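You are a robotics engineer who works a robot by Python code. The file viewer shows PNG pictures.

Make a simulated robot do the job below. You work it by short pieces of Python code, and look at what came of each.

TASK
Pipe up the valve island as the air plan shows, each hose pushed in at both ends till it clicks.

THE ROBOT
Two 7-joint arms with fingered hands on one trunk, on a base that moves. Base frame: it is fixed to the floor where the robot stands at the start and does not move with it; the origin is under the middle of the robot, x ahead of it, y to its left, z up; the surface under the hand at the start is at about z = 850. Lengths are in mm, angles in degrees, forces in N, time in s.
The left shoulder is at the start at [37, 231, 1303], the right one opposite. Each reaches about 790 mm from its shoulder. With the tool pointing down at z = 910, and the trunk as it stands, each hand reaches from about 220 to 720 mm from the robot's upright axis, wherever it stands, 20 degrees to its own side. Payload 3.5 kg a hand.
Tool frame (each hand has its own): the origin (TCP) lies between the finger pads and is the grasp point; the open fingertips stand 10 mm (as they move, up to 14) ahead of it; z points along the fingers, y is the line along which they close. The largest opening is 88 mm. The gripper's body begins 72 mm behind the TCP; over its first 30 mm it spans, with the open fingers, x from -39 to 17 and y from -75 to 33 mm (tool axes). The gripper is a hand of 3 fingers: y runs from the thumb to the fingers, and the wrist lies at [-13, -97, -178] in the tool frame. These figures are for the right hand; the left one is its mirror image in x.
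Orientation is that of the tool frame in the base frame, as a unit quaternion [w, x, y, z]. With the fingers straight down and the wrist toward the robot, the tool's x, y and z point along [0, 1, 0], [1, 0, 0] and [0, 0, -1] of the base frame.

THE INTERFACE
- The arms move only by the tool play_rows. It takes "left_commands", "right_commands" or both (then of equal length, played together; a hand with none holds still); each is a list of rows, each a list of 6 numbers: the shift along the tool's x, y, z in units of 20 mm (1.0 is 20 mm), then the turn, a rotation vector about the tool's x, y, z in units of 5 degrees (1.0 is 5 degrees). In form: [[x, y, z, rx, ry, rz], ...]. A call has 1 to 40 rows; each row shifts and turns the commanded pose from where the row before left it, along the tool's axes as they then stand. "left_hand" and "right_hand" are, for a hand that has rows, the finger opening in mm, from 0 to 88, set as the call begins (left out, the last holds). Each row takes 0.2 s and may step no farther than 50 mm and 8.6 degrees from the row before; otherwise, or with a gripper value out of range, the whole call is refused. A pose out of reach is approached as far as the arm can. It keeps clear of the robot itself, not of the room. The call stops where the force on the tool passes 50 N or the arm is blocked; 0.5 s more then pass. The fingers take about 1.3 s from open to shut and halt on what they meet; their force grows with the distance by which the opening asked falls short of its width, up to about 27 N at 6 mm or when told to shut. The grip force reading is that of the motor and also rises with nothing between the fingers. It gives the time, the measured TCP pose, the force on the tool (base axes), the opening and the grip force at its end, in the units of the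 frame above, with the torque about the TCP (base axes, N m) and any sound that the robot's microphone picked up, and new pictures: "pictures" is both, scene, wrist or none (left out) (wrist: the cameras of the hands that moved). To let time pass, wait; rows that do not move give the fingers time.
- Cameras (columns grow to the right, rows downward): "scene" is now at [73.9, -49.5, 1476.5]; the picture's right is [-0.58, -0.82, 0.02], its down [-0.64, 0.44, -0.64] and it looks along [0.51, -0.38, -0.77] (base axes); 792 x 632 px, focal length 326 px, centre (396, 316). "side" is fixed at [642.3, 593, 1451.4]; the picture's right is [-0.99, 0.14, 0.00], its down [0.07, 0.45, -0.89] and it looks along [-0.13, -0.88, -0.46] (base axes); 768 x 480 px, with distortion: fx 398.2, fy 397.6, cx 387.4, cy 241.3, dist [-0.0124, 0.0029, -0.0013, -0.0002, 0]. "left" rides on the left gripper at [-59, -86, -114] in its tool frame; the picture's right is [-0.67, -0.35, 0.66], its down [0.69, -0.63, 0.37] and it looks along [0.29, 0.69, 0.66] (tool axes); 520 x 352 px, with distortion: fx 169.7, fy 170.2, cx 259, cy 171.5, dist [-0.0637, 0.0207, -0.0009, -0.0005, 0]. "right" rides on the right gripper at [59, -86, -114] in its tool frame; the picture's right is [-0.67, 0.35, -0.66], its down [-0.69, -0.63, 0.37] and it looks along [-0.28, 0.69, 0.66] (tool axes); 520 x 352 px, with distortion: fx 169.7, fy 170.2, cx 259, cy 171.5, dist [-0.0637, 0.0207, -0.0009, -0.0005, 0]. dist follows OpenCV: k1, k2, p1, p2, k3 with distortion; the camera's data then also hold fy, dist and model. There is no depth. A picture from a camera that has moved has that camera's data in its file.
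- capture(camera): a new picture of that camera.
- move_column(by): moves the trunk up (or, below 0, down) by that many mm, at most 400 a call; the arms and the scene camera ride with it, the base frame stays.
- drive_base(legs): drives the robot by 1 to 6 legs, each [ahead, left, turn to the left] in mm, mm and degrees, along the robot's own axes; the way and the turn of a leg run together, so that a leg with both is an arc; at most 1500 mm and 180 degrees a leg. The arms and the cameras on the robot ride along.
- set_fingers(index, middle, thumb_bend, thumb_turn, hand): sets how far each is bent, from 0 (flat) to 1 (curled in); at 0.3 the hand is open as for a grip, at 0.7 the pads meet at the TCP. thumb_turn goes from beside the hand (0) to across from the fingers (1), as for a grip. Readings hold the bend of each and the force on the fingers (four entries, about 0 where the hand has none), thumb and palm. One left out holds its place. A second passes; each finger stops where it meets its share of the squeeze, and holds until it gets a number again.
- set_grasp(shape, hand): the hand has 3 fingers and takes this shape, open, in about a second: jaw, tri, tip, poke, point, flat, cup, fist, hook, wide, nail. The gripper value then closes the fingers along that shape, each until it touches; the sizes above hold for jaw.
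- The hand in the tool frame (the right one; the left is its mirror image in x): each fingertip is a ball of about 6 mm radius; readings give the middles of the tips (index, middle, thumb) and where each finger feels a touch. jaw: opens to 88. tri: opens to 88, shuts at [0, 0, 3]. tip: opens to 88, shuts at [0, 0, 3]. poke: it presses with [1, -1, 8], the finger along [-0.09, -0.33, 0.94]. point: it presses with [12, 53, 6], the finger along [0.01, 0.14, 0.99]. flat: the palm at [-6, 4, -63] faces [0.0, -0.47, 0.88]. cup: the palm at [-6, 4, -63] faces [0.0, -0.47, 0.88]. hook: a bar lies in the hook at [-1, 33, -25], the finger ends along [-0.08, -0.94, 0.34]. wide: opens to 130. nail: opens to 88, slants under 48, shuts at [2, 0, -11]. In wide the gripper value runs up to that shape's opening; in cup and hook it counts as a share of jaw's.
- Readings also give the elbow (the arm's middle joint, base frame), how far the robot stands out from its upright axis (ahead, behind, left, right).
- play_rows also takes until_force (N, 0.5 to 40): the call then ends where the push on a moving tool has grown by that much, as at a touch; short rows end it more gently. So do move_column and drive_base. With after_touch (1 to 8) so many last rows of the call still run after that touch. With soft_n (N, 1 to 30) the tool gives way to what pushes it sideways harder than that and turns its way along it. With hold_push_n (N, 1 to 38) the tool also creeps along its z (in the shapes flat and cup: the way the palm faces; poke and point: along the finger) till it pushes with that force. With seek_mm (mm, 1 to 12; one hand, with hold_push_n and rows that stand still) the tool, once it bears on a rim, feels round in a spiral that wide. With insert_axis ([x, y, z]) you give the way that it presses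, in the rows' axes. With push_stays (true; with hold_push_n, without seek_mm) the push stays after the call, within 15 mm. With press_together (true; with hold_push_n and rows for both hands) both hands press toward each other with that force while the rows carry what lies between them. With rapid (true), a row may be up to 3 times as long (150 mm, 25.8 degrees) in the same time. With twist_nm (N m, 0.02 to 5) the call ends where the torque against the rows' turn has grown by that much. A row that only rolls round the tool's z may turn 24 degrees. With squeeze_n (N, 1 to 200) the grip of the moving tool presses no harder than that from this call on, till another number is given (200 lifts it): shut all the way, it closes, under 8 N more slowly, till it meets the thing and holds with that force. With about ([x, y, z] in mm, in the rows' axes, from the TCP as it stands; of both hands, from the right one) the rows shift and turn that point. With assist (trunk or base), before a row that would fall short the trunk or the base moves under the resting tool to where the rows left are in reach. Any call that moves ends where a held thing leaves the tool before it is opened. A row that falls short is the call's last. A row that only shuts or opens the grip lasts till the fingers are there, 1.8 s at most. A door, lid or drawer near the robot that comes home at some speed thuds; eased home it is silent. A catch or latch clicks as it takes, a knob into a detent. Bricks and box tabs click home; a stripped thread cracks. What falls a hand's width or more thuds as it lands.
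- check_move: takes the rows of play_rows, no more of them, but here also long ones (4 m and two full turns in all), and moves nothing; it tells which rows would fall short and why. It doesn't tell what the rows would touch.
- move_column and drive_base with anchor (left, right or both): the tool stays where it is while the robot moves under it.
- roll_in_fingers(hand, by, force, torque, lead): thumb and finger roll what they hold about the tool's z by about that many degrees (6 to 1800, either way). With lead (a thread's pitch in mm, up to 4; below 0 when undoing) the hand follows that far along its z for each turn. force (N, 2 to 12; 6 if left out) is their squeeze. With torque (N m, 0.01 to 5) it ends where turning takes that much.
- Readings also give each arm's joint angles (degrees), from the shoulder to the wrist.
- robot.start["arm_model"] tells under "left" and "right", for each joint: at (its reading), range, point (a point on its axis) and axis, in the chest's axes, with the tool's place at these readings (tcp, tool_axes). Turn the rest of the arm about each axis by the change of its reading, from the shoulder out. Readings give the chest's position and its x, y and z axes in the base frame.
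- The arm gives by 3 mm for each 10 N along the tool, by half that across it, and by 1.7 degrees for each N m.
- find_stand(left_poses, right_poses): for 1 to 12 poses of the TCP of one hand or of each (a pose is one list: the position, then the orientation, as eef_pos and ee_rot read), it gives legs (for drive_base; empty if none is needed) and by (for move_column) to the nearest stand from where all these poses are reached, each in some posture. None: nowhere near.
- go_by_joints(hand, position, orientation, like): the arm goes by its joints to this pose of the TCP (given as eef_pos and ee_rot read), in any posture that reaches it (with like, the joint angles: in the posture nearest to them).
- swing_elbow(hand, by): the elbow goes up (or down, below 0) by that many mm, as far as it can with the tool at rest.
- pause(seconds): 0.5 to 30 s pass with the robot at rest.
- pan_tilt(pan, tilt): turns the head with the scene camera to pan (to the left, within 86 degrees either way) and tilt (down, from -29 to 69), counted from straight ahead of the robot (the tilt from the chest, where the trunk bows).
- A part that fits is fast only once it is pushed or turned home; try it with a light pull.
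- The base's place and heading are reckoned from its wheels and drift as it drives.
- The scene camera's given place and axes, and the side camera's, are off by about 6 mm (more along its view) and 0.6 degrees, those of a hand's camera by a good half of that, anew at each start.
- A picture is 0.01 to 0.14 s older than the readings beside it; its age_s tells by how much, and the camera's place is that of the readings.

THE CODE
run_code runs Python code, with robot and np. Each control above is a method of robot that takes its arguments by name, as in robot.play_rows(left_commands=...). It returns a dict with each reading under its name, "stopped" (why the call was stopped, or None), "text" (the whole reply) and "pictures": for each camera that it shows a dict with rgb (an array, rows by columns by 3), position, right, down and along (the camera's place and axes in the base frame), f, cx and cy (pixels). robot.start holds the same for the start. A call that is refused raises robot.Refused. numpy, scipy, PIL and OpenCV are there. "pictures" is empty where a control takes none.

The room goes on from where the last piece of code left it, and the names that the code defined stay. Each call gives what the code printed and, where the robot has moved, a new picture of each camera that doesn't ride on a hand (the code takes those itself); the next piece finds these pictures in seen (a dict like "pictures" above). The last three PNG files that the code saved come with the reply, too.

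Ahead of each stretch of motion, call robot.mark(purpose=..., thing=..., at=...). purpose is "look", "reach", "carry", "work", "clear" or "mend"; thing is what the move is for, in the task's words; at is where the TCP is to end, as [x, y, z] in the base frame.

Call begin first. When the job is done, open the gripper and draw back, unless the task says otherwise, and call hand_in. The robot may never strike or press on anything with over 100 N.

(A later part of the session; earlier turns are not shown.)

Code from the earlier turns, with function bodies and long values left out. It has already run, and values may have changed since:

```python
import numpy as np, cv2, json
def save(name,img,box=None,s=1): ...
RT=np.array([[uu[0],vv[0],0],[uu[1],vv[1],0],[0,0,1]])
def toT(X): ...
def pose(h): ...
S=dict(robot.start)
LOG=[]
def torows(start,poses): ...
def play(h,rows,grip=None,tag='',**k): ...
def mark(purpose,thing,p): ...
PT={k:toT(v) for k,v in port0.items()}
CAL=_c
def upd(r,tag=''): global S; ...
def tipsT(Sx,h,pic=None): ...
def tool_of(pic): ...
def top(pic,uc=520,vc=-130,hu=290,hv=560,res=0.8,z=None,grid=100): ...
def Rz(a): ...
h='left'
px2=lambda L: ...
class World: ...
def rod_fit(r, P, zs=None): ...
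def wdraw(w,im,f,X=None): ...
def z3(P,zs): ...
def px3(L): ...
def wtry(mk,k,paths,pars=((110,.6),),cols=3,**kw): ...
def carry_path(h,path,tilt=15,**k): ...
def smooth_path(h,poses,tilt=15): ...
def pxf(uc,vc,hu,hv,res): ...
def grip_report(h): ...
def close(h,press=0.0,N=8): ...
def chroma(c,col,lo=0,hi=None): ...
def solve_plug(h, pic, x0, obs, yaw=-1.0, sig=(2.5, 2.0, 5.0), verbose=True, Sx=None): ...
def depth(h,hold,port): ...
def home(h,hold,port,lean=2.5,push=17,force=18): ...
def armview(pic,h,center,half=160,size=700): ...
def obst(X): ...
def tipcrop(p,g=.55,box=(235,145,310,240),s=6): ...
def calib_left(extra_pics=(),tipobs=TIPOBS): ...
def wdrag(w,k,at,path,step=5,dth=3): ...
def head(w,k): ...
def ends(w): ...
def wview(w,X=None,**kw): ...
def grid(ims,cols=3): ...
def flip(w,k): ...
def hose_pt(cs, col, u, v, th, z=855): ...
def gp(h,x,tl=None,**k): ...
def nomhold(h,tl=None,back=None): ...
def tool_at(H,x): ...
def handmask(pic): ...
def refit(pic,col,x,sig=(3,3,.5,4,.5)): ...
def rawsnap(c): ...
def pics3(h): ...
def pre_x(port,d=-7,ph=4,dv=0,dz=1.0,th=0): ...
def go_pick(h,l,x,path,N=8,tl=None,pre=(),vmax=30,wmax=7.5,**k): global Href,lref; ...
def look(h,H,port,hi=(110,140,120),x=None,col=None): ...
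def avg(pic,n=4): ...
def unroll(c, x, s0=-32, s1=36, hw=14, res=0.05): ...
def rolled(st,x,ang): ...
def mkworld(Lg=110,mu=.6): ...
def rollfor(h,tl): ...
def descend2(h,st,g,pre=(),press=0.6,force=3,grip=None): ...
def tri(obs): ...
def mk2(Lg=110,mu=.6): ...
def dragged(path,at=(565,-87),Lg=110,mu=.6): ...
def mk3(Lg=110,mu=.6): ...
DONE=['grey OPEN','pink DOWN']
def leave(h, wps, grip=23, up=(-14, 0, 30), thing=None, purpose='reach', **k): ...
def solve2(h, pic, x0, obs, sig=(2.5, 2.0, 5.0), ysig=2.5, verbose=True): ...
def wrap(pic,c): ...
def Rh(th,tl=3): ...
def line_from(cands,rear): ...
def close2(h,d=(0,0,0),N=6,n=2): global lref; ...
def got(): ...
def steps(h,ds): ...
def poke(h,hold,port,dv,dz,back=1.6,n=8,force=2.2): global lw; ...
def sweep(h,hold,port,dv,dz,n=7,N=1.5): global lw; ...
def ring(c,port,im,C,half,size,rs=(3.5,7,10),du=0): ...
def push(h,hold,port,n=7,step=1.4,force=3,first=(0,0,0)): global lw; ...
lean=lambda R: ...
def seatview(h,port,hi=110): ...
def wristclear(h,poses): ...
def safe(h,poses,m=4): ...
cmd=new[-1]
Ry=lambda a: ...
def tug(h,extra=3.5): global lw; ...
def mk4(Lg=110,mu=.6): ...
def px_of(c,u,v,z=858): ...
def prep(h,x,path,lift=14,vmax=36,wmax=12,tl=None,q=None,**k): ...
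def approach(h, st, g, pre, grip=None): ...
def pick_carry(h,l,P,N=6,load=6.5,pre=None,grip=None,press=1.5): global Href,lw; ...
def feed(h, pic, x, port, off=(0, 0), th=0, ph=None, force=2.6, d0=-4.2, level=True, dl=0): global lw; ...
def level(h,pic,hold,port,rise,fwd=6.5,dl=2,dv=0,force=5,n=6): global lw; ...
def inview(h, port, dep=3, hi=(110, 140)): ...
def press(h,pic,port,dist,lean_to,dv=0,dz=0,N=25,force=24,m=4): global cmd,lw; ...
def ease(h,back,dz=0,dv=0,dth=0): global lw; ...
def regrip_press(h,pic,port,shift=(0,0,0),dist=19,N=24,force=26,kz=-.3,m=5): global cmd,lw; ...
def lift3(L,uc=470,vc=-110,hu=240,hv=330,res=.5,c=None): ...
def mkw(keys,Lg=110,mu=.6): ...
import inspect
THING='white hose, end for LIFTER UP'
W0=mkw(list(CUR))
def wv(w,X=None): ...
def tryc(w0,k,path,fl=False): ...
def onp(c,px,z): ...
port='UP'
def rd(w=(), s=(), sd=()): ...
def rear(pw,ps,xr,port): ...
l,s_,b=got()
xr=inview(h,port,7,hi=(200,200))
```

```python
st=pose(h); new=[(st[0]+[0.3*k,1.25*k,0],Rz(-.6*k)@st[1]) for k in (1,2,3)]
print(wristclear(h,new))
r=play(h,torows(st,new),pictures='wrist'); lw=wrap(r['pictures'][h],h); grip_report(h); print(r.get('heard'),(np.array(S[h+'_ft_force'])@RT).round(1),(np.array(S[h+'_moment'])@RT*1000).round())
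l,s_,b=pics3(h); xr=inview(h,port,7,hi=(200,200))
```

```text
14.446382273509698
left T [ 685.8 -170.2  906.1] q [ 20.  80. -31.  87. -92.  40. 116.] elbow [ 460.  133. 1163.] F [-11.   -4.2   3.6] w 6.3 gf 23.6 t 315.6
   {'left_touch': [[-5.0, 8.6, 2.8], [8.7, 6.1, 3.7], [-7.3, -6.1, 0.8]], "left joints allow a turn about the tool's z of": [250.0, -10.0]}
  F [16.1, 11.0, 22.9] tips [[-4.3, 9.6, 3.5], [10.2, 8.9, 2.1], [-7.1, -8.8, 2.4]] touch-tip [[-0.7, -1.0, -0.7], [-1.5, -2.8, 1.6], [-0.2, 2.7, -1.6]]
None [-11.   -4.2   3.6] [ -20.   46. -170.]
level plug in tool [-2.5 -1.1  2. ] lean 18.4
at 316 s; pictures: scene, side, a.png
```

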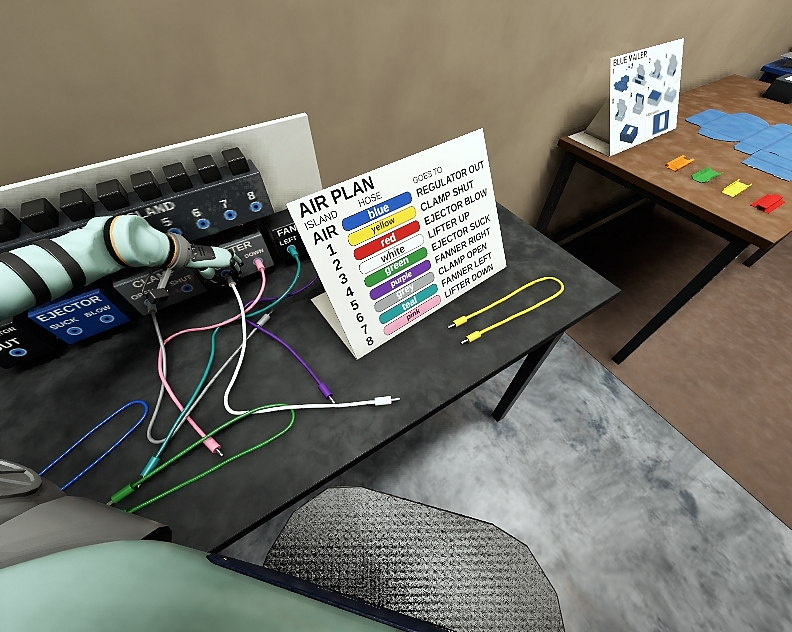

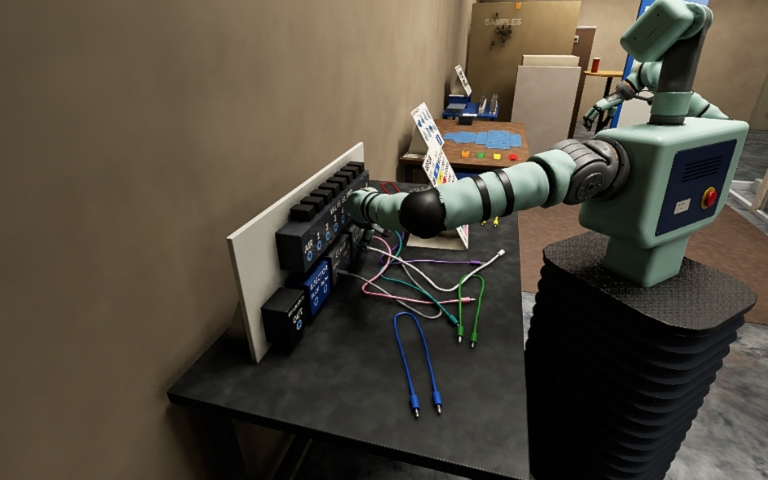

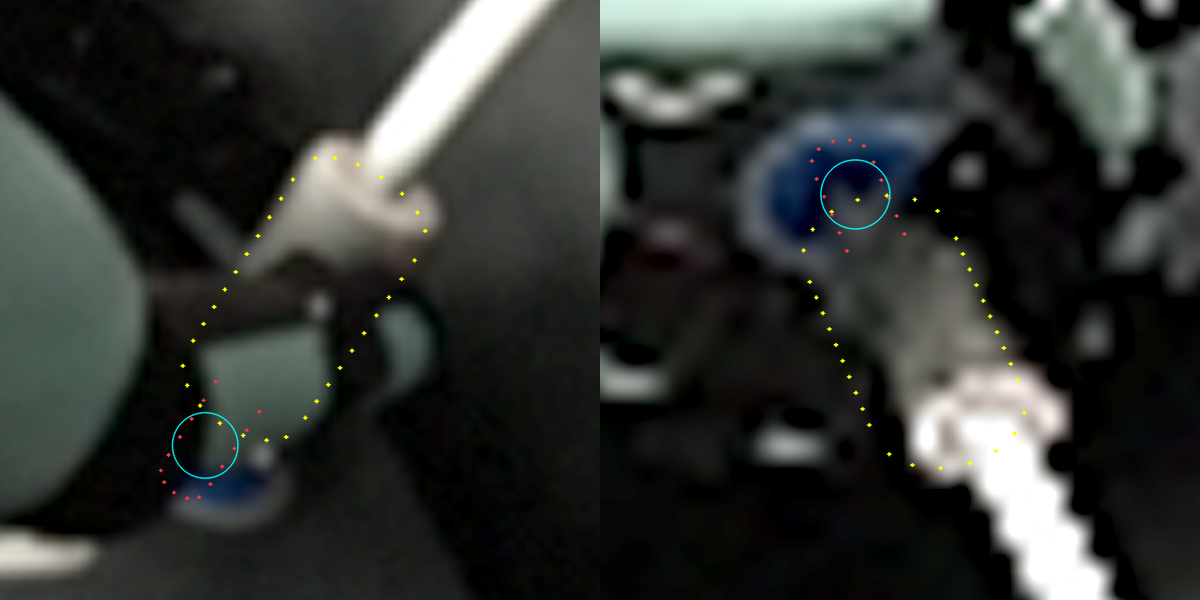

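```python
mark('work',THING,PT[port]+[-29,0,0]); ease(h,7.2,dz=-1,dv=-5.3,dth=0)
l,s_,b=pics3(h); xr=inview(h,port,6,hi=(200,200))
```

```text
left T [ 677.1 -173.5  900.8] q [ 20.  81. -32.  90. -94.  39. 120.] elbow [ 459.  138. 1162.] F [ 0.1 -0.3  0.6] w 18.9 gf 0.1 t 316.8
   {"left joints allow a turn about the tool's z of": [250.0, 0.0]}
  F [0.0, 0.0, 0.0] tips [[-5.5, 16.3, 4.0], [10.6, 14.4, 3.7], [-7.5, -15.3, 1.8]] touch-tip [None, None, None]
level plug in tool [ 4.7 -3.2  0.3] lean 18.5
at 317 s; pictures: scene, side, a.png
```

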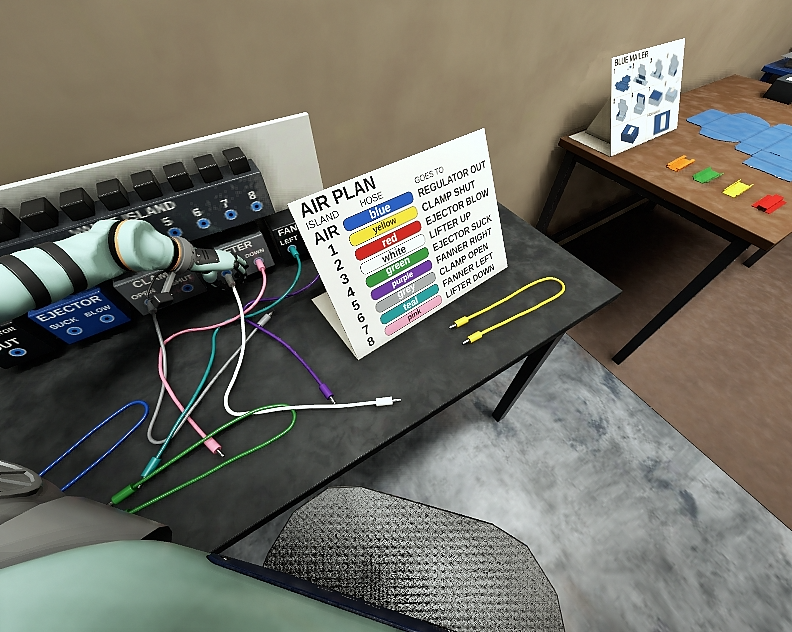

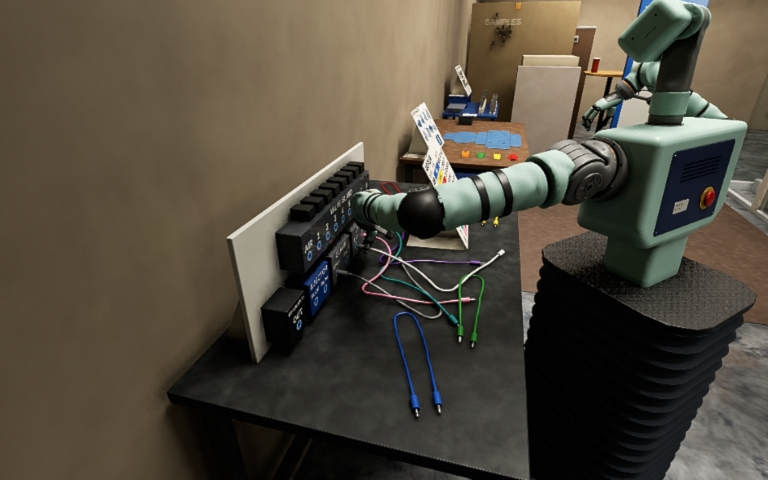

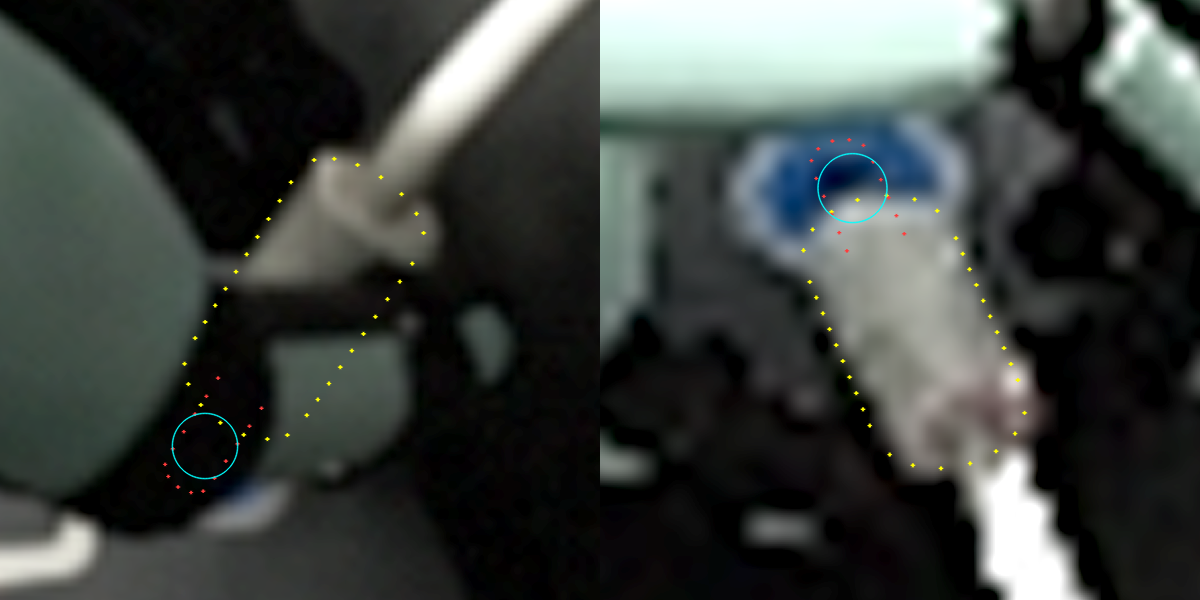

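```python
rear((378,206),(967,420),xr,port)
e=LOG[-1]; print(type(e), list(e.keys()) if isinstance(e,dict) else [type(k) for k in e])
print([k for k in S if 'left' in k])
```

```text
rear-port [-36.   -1.   -2.7] depth past rim 6.5 yaw 1.4 pitch 3.8
<class 'tuple'> [<class 'str'>, <class 'dict'>]
['left_eef_pos', 'left_ee_rot', 'left_ft_force', 'left_moment', 'left_gripper_width', 'left_grip_force', 'left_shape', 'left_bend', 'left_finger forces', 'left_fingertips', 'left_joint angles', 'left_elbow', 'trunk travel left (down, up)', "left joints allow a turn about the tool's z of"]
at 317 s; pictures: none, as the robot has not moved
```

```python
for t,e in LOG[-34:]:
    if 'left_fingertips' in e: print(e.get('time',e.get('t')),toT(np.array(e['left_eef_pos'])).round(1),(np.array(e['left_ft_force'])@RT).round(1),e['left_bend'],np.array(e['left_fingertips'])[:,0].tolist(),e['left_gripper_width'],e.get('heard'))
```

```text
250.0 [482.8 145.5 893.5] [ 0.2 -0.5  0.5] [0.62, 0.62, 0.62, 1.0] [-5.7, 8.3, -0.1] 17.6 None
252.9 [473.5 132.9 865. ] [0.6 0.1 1.2] [0.62, 0.62, 0.62, 1.0] [-5.7, 8.3, -0.1] 17.6 None
255.4 [474.7 136.5 864.1] [1.  0.5 4. ] [0.62, 0.62, 0.62, 1.0] [-5.7, 8.3, -0.1] 17.6 None
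256.8 [472.  133.2 860.9] [ 0.2 -0.7  0.3] [0.49, 0.49, 0.49, 1.0] [-5.0, 9.9, 0.3] 46.3 None
259.4 [473.  135.4 859.5] [-0.9 -0.2  4.5] [0.66, 0.64, 0.62, 1.0] [-4.7, 9.3, -0.9] 20.1 None
260.5 [473.5 135.  860. ] [ 1.1 -1.4  4.6] [0.66, 0.68, 0.62, 1.0] [-4.7, 10.2, -0.4] 14.7 None
264.1 [ 664.7 -319.4  897.8] [0.4 0.6 0.2] [0.7, 0.67, 0.62, 1.0] [-5.4, 9.5, -0.6] 13.2 None
266.3 [ 652.3 -322.2  863. ] [1.4 2.5 7.9] [0.67, 0.7, 0.64, 1.0] [-5.7, 8.9, 0.5] 10.2 None
267.5 [ 652.4 -322.3  863. ] [-0.1  0.8  7. ] [0.66, 0.69, 0.63, 1.0] [-4.5, 9.6, 0.5] 11.7 None
269.6 [ 651.  -320.5  859.9] [0.8 0.5 4.2] [0.68, 0.66, 0.63, 1.0] [-5.0, 9.8, -0.1] 10.5 None
270.8 [ 651.2 -318.6  860.9] [-0.1  1.   6.6] [0.69, 0.67, 0.65, 1.0] [-4.5, 8.4, 0.3] 7.9 None
272.3 [ 667.8 -320.1  901.7] [-0.4  0.4  0.2] [0.69, 0.67, 0.66, 1.0] [-4.5, 8.4, 0.3] 7.3 None
274.8 [ 675.3 -322.   900.8] [-1.7  0.2 -1. ] [0.68, 0.67, 0.64, 1.0] [-5.9, 8.4, -0.4] 8.1 None
276.7 [ 679.2 -321.6  903.7] [-3.5  0.7  0.6] [0.69, 0.67, 0.64, 1.0] [-4.9, 8.4, -0.4] 8.5 None
278.7 [ 688.2 -321.4  909.7] [-11.    3.2   5.3] [0.7, 0.7, 0.65, 0.98] [-5.2, 7.9, -7.0] 4.6 None
280.1 [ 679.6 -319.   904.6] [0.1 0.6 0.1] [0.62, 0.62, 0.6, 1.0] [-5.6, 9.2, -1.0] 20.1 None
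282.6 [ 689.5 -322.   902. ] [-19.2  -0.1   0.7] [0.7, 0.7, 0.63, 0.99] [-4.5, 6.8, -4.6] 7.2 snap
283.6 [ 687.1 -319.6  901.1] [4.4 0.4 1.4] [0.7, 0.68, 0.63, 1.0] [-3.5, 7.6, 0.4] 7.0 None
288.6 [ 319.3 -254.9  880.3] [-0.6 -0.5 -0.5] [0.62, 0.61, 0.6, 1.0] [-3.6, 8.9, -0.6] 19.8 None
291.4 [ 323.7 -255.8  860. ] [ 0.4 -0.5  2.5] [0.63, 0.61, 0.62, 1.0] [-5.0, 8.9, 0.1] 17.8 None
292.7 [ 322.2 -255.2  861.7] [-2.2  1.2  6.5] [0.68, 0.7, 0.7, 1.0] [-4.7, 9.7, -0.3] 0.0 None
294.8 [ 365.8 -149.9  863.9] [-0.7 -0.2  3.5] [0.7, 0.7, 0.7, 1.0] [-6.3, 8.8, 0.5] 0.0 None
296.2 [ 351.3 -150.   863.1] [1.6 1.9 6.1] [0.7, 0.7, 0.7, 1.0] [-6.7, 9.2, 0.5] 0.0 None
299.6 [ 338.2 -244.7  883.9] [ 0.2 -0.8 -0.5] [0.6, 0.6, 0.6, 1.0] [-5.1, 9.3, -0.3] 21.4 None
302.4 [ 330.1 -244.2  863. ] [0.2 0.5 3.4] [0.6, 0.6, 0.6, 1.0] [-5.1, 9.2, -0.3] 22.1 None
303.7 [ 332.  -246.5  860.9] [0.6 0.3 1.2] [0.6, 0.6, 0.6, 1.0] [-5.1, 9.2, -0.6] 22.1 None
304.2 [ 331.  -243.1  860.9] [-0.2 -1.1  3. ] [0.6, 0.6, 0.61, 1.0] [-5.1, 9.2, 0.2] 22.1 None
305.4 [ 332.8 -243.6  861.2] [ 2.  -0.4  6.7] [0.65, 0.66, 0.67, 1.0] [-5.2, 9.4, 0.4] 6.1 None
308.2 [ 667.2 -169.5  902.5] [ 0.1  0.2 -0.5] [0.66, 0.67, 0.68, 1.0] [-5.1, 9.4, 0.6] 6.0 None
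310.8 [ 673.9 -172.3  900.6] [-1.4 -0.3 -0.7] [0.66, 0.67, 0.68, 1.0] [-5.1, 8.9, -0.4] 5.5 None
312.6 [ 675.4 -172.2  903.8] [-1.2 -0.9  0.6] [0.66, 0.67, 0.68, 1.0] [-4.5, 9.1, -0.5] 5.5 None
314.6 [ 685.1 -173.9  906. ] [-10.1   1.2   3.7] [0.67, 0.69, 0.67, 0.98] [-5.0, 11.4, -7.4] 6.3 None
315.6 [ 685.8 -170.2  906.1] [-11.   -4.2   3.6] [0.66, 0.68, 0.67, 0.98] [-4.3, 10.2, -7.1] 6.3 None
316.8 [ 677.1 -173.5  900.8] [ 0.1 -0.3  0.6] [0.6, 0.63, 0.61, 0.97] [-5.5, 10.6, -7.5] 18.9 None
at 317 s; pictures: none, as the robot has not moved
```

```python
r=upd(robot.set_fingers(thumb_turn=1.0,hand=h)); print(r['text'][:900]); grip_report(h)
```

```text
t: 317.7
left_eef_pos: [549.9, -434.0, 900.7]
left_ee_rot: [0.037, 0.965, -0.209, 0.156]
left_ft_force: [-0.6, -0.4, 0.6]
left_mean force: [0.07, 0.37, -0.08]
left_moment: [0.08, -0.02, -0.01]
left_gripper_width: 16.0
left_grip_force: 0.9
left_shape: fingers
left_bend: [0.61, 0.63, 0.61, 1.0]
left_finger forces: [0.0, 0.0, 0.0, 0.0, 0.4, 0.0]
left_fingertips: [[-5.1, 15.4, 3.9], [10.6, 14.4, 3.7], [-0.6, -14.7, 1.7]]
left_joint angles: [19.7, 81.2, -31.8, 89.7, -94.2, 38.7, 120.3]
left_elbow: [476.8, -61.3, 1162.4]
right_eef_pos: [-230.0, -629.7, 1181.5]
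right_ee_rot: [0.122, 0.704, 0.692, -0.101]
right_ft_force: [-0.3, -0.7, -0.4]
right_mean force: [0.05, -0.29, 0.15]
right_moment: [0.0, 0.01, -0.01]
right_gripper_width: 28.7
right_grip_force: 0.0
right_shape: jaw
right_bend: [0.56, 0.56, 0.57, 1.0]
right_finger forces: [0.0, 0.0, 0.0, 0.0, 0.0, 0.0]
right_fingertips: [[5.1, 21.2, 4.1],
  F [0.0, 0.0, 0.4] tips [[-5.1, 15.4, 3.9], [10.6, 14.4, 3.7], [-0.6, -14.7, 1.7]] touch-tip [None, None, None]
at 318 s; pictures: scene, side
```

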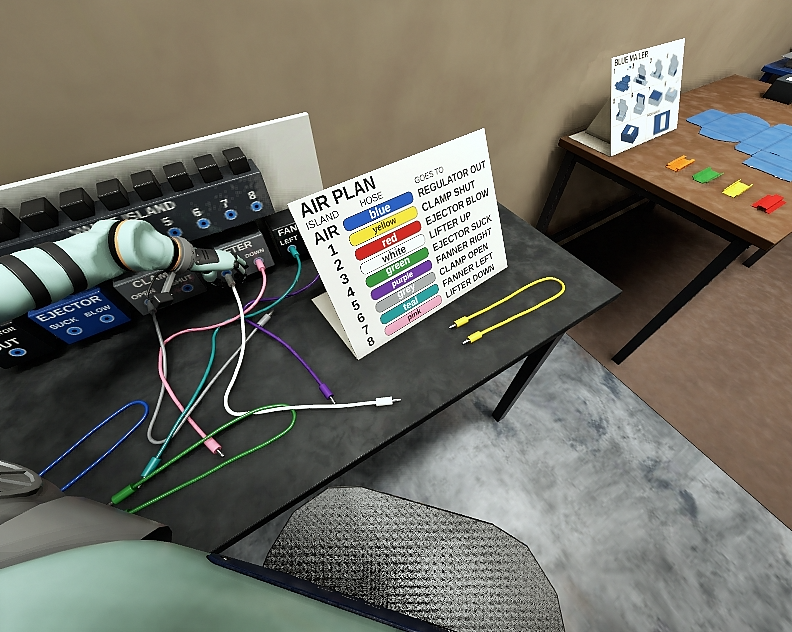

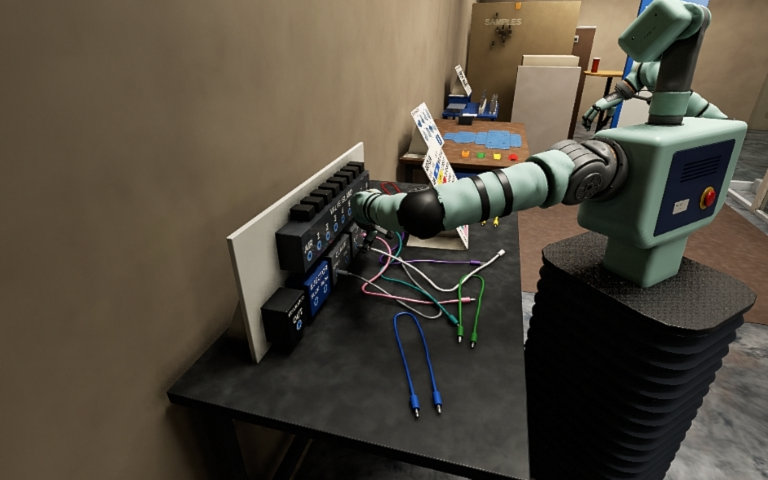

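```python
def regrip_press(h,pic,port,shift=(0,0,0),dist=19,N=24,force=26,kz=-.3,kv=.35,dth=0,m=5):
    global lw,cmd
    sg=1 if h=='left' else -1
    st=tool_of(pic); p1=st[0]+np.array(shift,float); n=int(np.ceil(dist/3.9)); ds=[dist*(i+1)/n for i in range(n)]; R1=Rz(dth)@st[1]
    for dl in np.arange(0,9,.5):
        new=[(p1,Ry(dl*.2)@R1),(p1,Ry(dl*.4)@R1),(p1+[.6,0,0],Ry(dl*.4)@R1)]+[(p1+[d,sg*kv*min(d,11),kz*min(d,9)],Ry(dl*(.4+.6*d/dist))@R1) for d in ds]
        if wristclear(h,new)>=m: break
    print('  lean +',dl,'wrist',round(wristclear(h,new),1))
    if wristclear(h,new)<m: return None
    r=play(h,torows(st,new),grip=0,squeeze_n=N,until_force=force,pictures='wrist'); cmd=new[-1]; lw=wrap(r['pictures'][h],h); grip_report(h)
    print('heard',r.get('heard'),'F',(np.array(S[h+'_ft_force'])@RT).round(1),'M',(np.array(S[h+'_moment'])@RT*1000).round(),S[h+'_shape']); return r.get('heard')
l=rawsnap(h)
hd=regrip_press(h,l,port,shift=(0,1.2,2.0),dth=-2)
```

```text
lean + 1.5 wrist 5.6
left T [ 691.5 -169.2  902.1] q [ 21.  79. -31.  85. -90.  41. 110.] elbow [ 460.  129. 1156.] F [-14.2  -3.7   0.4] w 9.9 gf 23.8 t 319.8
   {'left_touch': [[-5.4, 7.3, 1.2], [8.8, 6.4, 2.3], [-3.6, -6.4, 0.6]], "left joints allow a turn about the tool's z of": [240.0, -10.0], 'heard': 'snap'}
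  F [12.4, 11.0, 20.5] tips [[-6.3, 9.0, 2.7], [8.9, 9.7, 2.7], [-4.0, -10.1, 1.1]] touch-tip [[0.9, -1.7, -1.5], [-0.1, -3.3, -0.4], [0.4, 3.7, -0.5]]
heard snap F [-14.2  -3.7   0.4] M [  -5.  -13. -100.] jaw
at 320 s; pictures: scene, side
```

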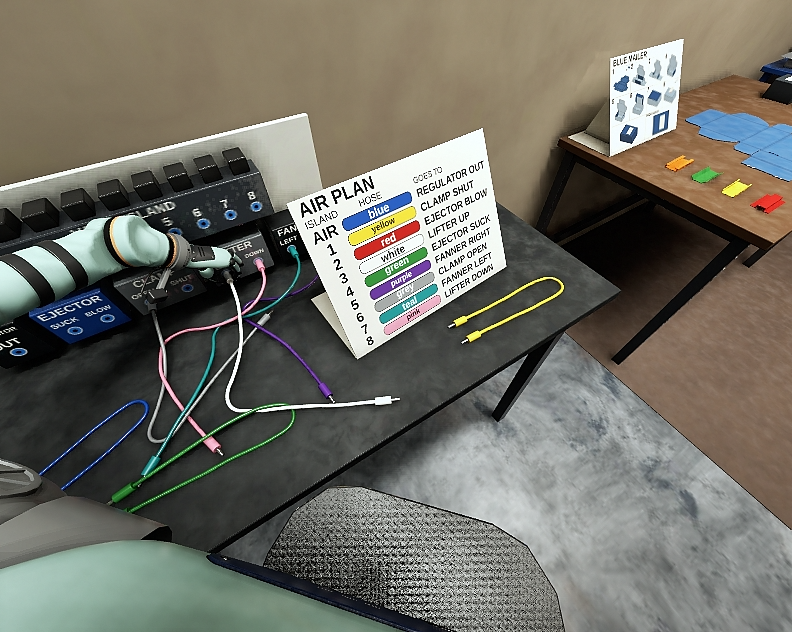

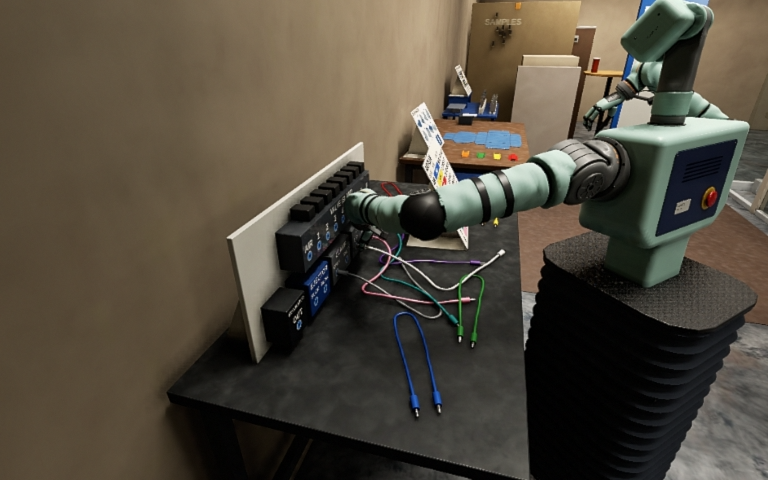

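```python
def tug(h,extra=3.5,dv=None,dz=2.2):
    global lw
    F0=np.array(S[h+'_ft_force'])@RT; back=max(0,-F0[0])*.55+extra; dv=(-3.5 if h=='left' else 3.5) if dv is None else dv
    r=play(h,steps(h,[(-back*.55,dv*.6,dz*.6),(-back*.45,dv*.4,dz*.4),(0,0,0),(0,0,0)]),pictures='wrist'); lw=wrap(r['pictures'][h],h); F=np.array(S[h+'_mean force'])@RT; print('  pull',F.round(1),r.get('heard')); return F
F=tug(h); seatview(h,port,200); grip_report(h)
```

```text
left T [ 688.2 -171.5  901.6] q [ 19.  80. -31.  88. -91.  39. 114.] elbow [ 458.  137. 1160.] F [1.6 2.6 0.7] w 8.5 gf 24.0 t 321.0
   {'left_mean force': [2.25, 1.07, 0.18], 'left_touch': [[-2.0, 5.2, 1.6], [8.4, 6.3, 3.5], [1.6, -6.5, 1.7]], 'right_mean force': [-0.29, -0.15, 0.38], "left joints allow a turn about the tool's z of": [240.0, -10.0]}
  pull [1.6 1.9 0.2] None
  F [10.3, 7.9, 18.8] tips [[-2.8, 9.4, 1.9], [9.1, 8.9, 3.3], [0.6, -10.8, 2.3]] touch-tip [[0.8, -4.2, -0.3], [-0.7, -2.6, 0.2], [1.0, 4.3, -0.6]]
at 321 s; pictures: scene, side, b.png
```

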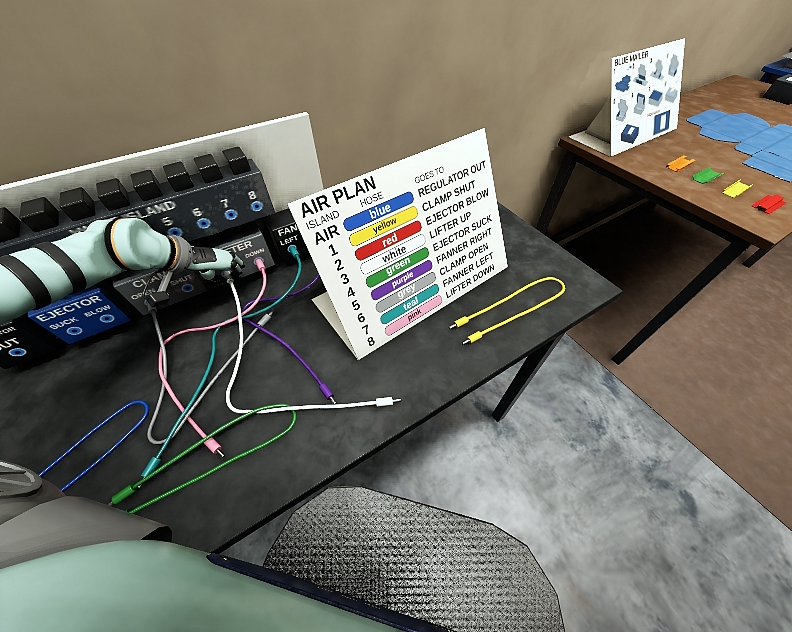

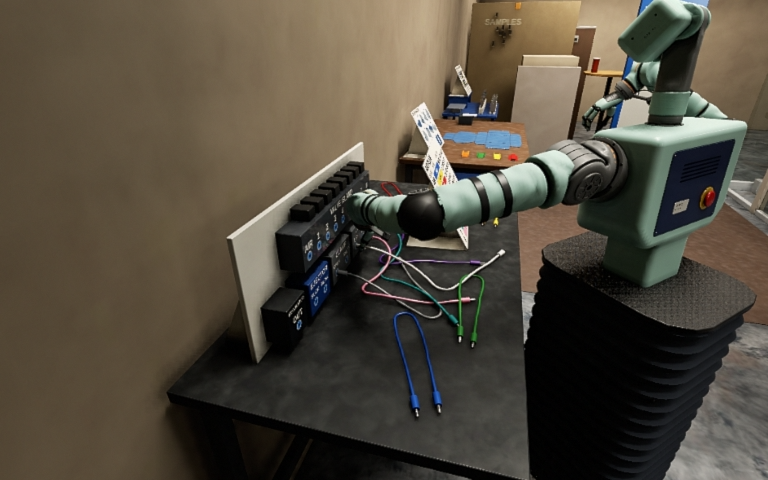

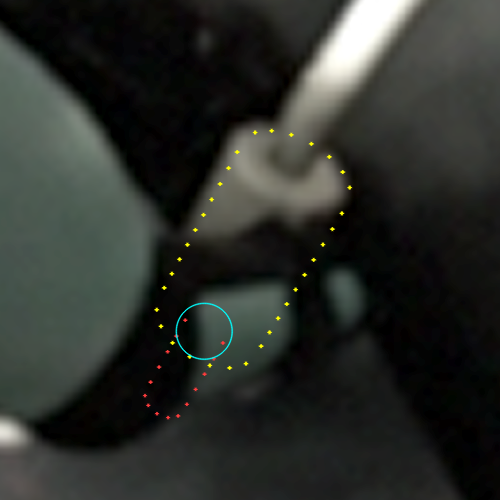

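```python
r=play(h,steps(h,[(-4.5,0,0),(0,0,0),(0,0,0)]),pictures='wrist'); lw=wrap(r['pictures'][h],h); print((np.array(S[h+'_mean force'])@RT).round(1)); DONE.append('UP'); print(DONE)
l,s_,b=pics3(h)
save('a.png',top(s_,uc=480,vc=-110,hu=250,hv=330,res=0.5)); save('b.png',top(b,uc=480,vc=40,hu=250,hv=330,res=0.5))
```

```text
left T [ 685.4 -169.2  902. ] q [ 19.  81. -31.  89. -92.  38. 115.] elbow [ 459.  141. 1162.] F [6.9 1.  0.3] w 8.1 gf 23.6 t 321.7
   {'left_mean force': [6.81, -0.22, 0.07], 'left_touch': [[-5.7, 4.9, -0.2], [10.2, 6.5, 3.3], [2.1, -6.9, 0.9]], 'right_mean force': [0.14, 0.02, 0.27], "left joints allow a turn about the tool's z of": [240.0, -10.0]}
[6.3 2.6 0.1]
['grey OPEN', 'pink DOWN', 'purple RIGHT', 'teal LEFT', 'UP']
at 322 s; pictures: scene, side, a.png, b.png
```

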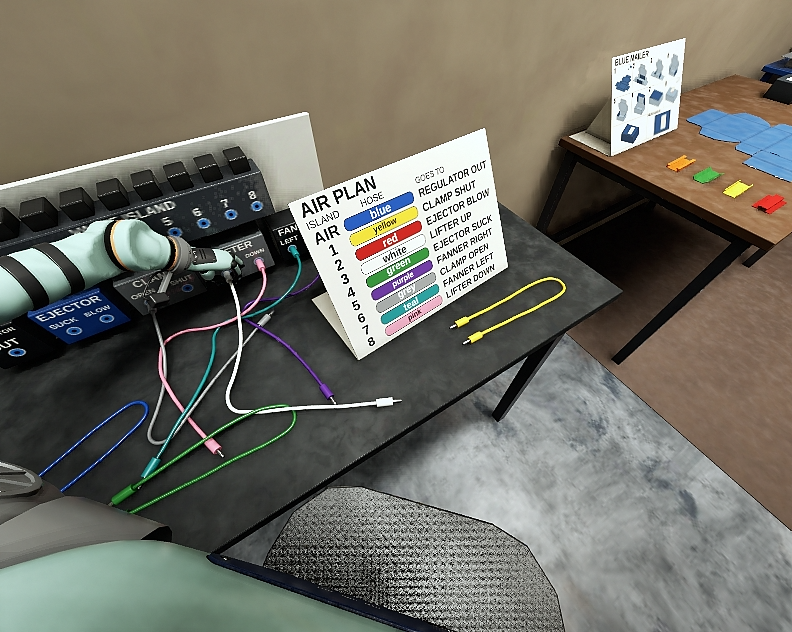

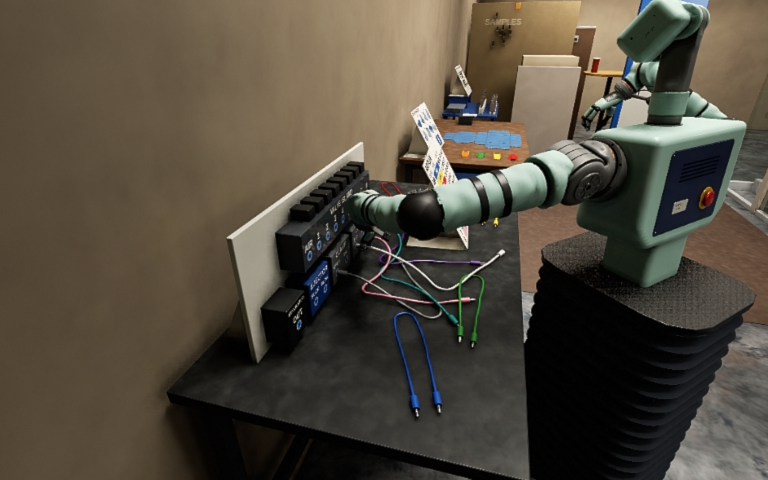

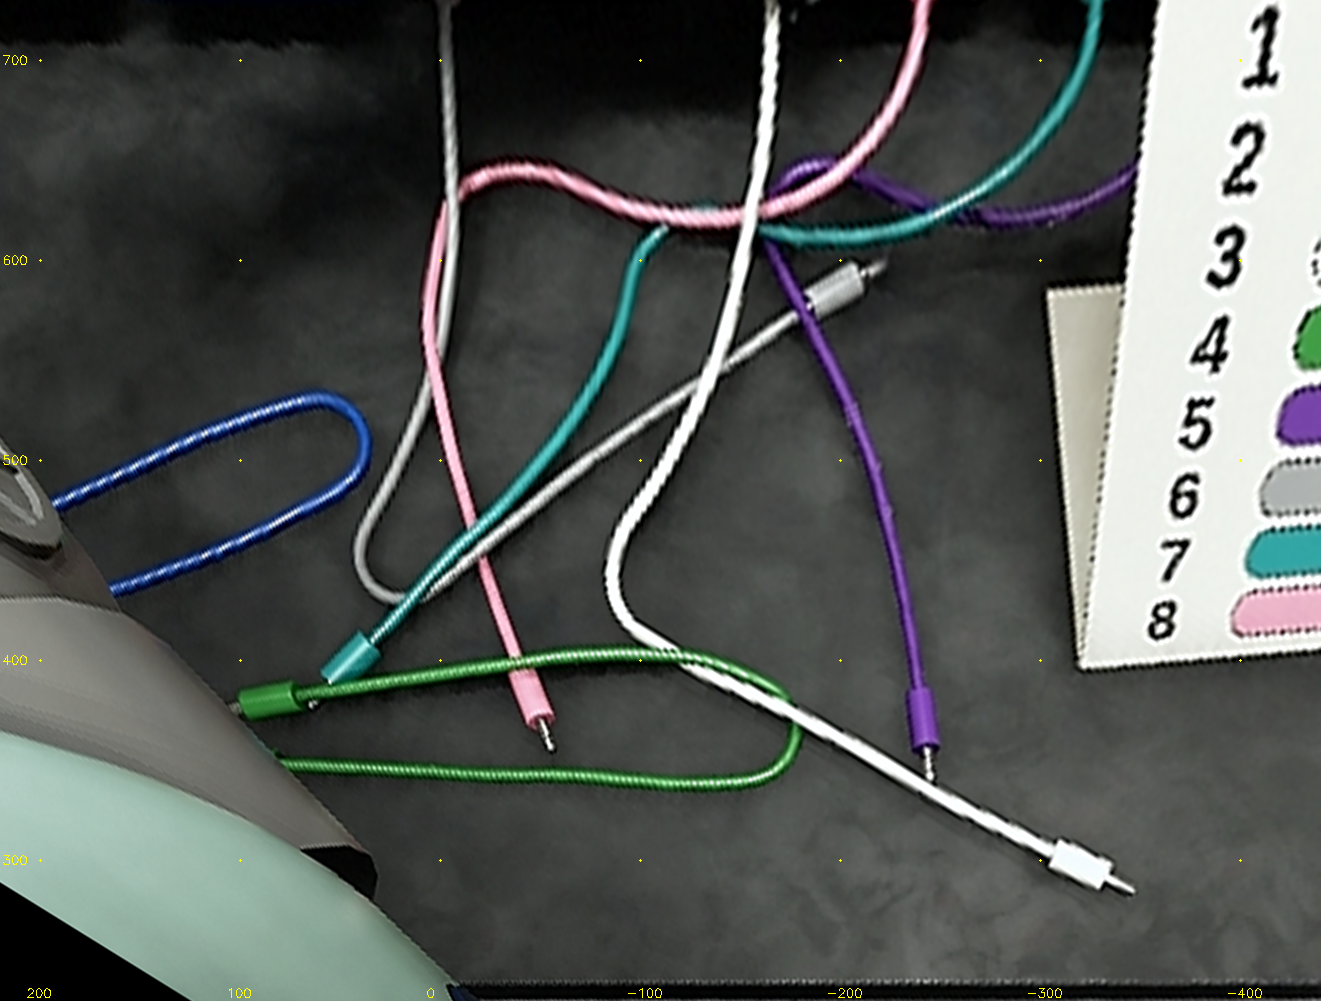

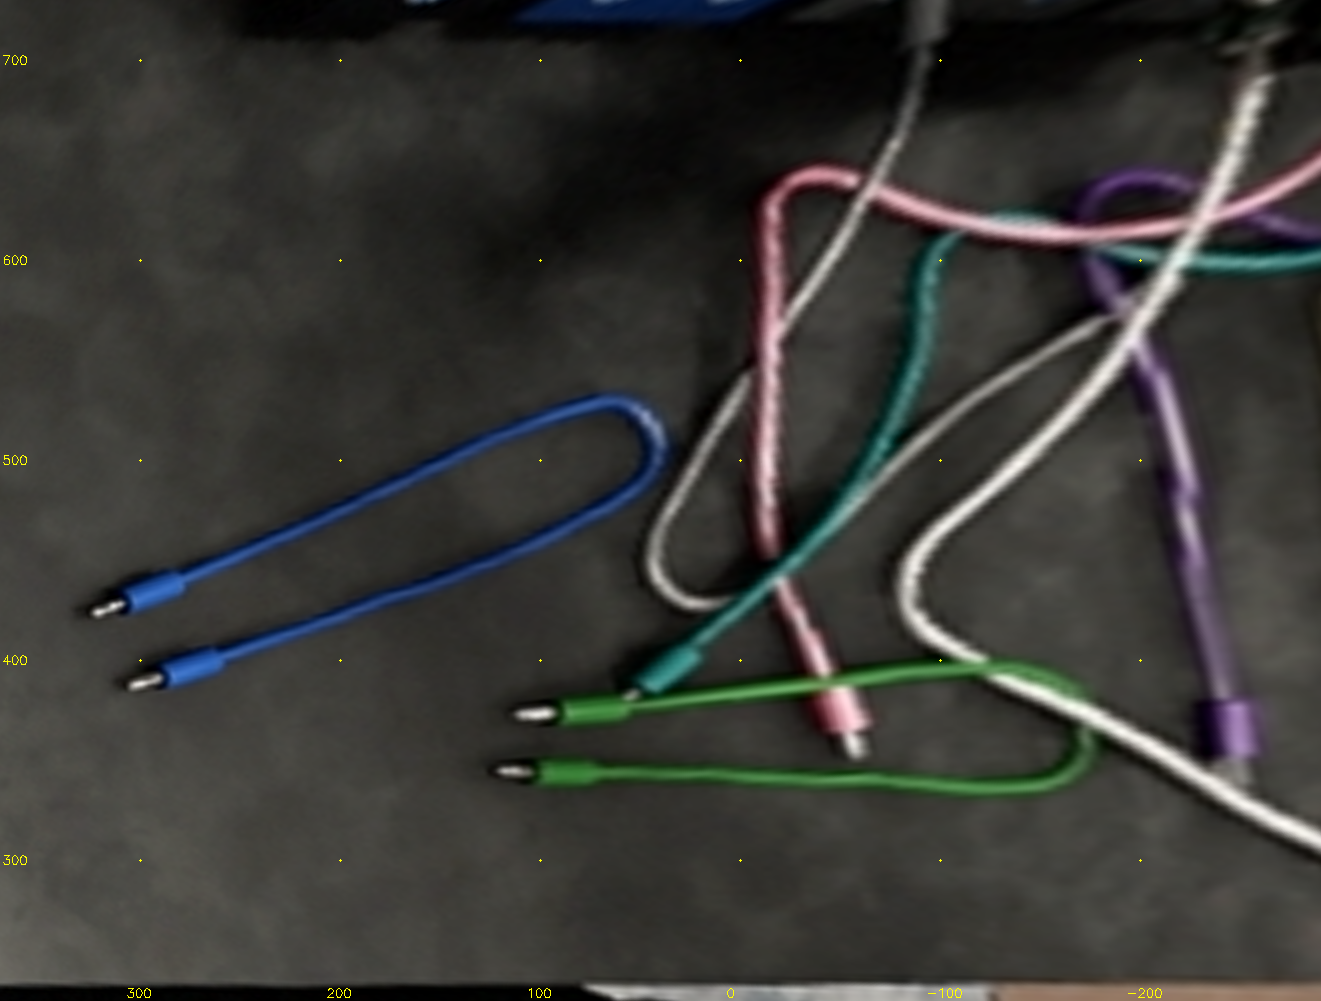

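```python
DONE[-1]='white UP'
AM=robot.start['arm_model']['left']; print(type(AM), AM.keys() if isinstance(AM,dict) else len(AM))
try: print([j['range'] for j in AM['joints']])
except Exception as e: print(AM)
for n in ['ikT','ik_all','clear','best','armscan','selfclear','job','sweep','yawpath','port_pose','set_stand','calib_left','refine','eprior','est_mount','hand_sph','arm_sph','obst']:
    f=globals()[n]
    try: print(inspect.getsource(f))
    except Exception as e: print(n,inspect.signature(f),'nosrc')
print(CAL); r_=W0.rods['white']; print([m for m in dir(r_) if not m.startswith('_')])
```

```text
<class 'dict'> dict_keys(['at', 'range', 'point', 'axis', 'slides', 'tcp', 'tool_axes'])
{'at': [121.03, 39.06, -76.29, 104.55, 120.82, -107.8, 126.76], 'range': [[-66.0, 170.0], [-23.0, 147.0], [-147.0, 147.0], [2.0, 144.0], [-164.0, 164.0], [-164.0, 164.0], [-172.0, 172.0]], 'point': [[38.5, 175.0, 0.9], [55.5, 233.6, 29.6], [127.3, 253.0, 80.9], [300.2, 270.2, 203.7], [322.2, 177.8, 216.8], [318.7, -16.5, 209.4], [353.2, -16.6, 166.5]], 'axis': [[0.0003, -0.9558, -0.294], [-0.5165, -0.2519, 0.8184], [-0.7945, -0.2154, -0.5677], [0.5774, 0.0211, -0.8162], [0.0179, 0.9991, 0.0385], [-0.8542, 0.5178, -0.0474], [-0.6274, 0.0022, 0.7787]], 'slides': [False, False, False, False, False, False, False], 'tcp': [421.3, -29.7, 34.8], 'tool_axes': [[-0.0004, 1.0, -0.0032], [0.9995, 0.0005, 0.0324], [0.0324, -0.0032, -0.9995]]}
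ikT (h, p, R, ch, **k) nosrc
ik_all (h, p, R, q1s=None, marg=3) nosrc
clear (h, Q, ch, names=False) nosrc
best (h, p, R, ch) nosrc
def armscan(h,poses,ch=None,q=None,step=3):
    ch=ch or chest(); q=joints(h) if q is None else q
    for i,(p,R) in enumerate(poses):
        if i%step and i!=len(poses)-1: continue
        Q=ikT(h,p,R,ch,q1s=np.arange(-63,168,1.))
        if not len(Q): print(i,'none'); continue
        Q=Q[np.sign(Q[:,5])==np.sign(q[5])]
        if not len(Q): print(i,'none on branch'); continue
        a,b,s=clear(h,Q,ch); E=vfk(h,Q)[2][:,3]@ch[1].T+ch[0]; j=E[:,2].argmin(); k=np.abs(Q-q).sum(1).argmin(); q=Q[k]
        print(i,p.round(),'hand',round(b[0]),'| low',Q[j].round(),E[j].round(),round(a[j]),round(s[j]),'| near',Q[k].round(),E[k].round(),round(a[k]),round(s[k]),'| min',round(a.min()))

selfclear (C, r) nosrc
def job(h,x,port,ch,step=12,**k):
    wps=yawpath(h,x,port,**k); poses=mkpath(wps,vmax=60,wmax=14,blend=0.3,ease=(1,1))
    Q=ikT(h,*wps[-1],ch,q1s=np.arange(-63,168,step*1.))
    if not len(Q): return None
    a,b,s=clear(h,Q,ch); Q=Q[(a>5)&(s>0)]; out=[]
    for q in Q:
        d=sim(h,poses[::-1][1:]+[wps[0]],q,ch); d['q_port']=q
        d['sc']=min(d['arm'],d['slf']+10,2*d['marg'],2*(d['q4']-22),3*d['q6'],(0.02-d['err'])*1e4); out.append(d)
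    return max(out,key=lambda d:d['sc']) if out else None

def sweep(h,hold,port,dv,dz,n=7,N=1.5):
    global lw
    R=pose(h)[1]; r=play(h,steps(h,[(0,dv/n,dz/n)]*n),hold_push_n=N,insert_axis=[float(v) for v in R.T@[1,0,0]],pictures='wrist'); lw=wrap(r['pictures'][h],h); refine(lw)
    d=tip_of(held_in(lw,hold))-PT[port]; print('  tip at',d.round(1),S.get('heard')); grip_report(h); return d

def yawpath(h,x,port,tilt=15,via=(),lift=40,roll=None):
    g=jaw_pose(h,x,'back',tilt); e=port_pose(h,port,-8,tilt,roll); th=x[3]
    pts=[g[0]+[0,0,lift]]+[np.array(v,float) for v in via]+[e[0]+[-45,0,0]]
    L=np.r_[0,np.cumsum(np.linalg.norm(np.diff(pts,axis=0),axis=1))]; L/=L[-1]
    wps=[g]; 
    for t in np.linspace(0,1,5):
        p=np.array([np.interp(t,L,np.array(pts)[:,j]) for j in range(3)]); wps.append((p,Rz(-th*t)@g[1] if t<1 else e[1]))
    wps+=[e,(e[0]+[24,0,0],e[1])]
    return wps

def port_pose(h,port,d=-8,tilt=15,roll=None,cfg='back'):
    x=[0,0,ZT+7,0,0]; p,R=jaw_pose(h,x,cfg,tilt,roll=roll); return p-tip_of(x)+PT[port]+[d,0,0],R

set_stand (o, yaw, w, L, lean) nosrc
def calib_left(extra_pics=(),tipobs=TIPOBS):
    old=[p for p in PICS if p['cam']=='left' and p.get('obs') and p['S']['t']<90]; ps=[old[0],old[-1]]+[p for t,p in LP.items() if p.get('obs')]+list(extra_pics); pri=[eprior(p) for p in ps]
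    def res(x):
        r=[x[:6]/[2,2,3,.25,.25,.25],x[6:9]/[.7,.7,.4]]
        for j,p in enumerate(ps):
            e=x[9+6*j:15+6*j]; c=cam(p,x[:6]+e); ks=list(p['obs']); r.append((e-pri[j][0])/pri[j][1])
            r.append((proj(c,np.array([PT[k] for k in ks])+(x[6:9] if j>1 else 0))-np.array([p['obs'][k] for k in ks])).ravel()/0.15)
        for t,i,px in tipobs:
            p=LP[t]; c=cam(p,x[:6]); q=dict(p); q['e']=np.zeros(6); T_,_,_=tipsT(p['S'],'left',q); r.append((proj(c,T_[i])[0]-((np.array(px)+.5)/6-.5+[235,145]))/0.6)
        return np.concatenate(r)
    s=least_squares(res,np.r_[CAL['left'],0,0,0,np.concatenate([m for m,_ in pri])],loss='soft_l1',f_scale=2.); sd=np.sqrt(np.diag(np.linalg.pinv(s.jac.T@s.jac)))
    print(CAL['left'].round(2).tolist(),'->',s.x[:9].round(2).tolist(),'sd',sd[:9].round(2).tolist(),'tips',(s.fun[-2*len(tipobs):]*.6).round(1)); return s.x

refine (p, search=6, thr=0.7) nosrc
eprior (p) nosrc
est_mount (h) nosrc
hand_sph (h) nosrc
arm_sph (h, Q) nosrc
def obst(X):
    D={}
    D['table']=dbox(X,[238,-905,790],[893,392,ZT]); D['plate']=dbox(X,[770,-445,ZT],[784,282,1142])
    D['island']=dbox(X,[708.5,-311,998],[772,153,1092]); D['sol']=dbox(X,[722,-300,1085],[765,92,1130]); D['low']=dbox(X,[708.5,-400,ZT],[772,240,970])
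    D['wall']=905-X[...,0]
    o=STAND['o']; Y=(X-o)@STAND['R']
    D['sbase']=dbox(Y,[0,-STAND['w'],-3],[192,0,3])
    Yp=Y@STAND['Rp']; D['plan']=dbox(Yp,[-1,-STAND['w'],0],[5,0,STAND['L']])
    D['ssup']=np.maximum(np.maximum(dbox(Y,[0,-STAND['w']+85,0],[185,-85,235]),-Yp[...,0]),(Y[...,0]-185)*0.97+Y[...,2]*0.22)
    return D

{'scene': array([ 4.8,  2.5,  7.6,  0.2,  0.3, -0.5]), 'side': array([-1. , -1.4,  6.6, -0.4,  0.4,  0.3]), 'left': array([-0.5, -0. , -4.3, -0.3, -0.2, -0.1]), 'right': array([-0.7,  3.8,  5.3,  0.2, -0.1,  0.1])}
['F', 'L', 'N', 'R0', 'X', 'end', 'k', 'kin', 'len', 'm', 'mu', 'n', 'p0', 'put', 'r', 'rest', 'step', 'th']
at 322 s; pictures: none, as the robot has not moved
```

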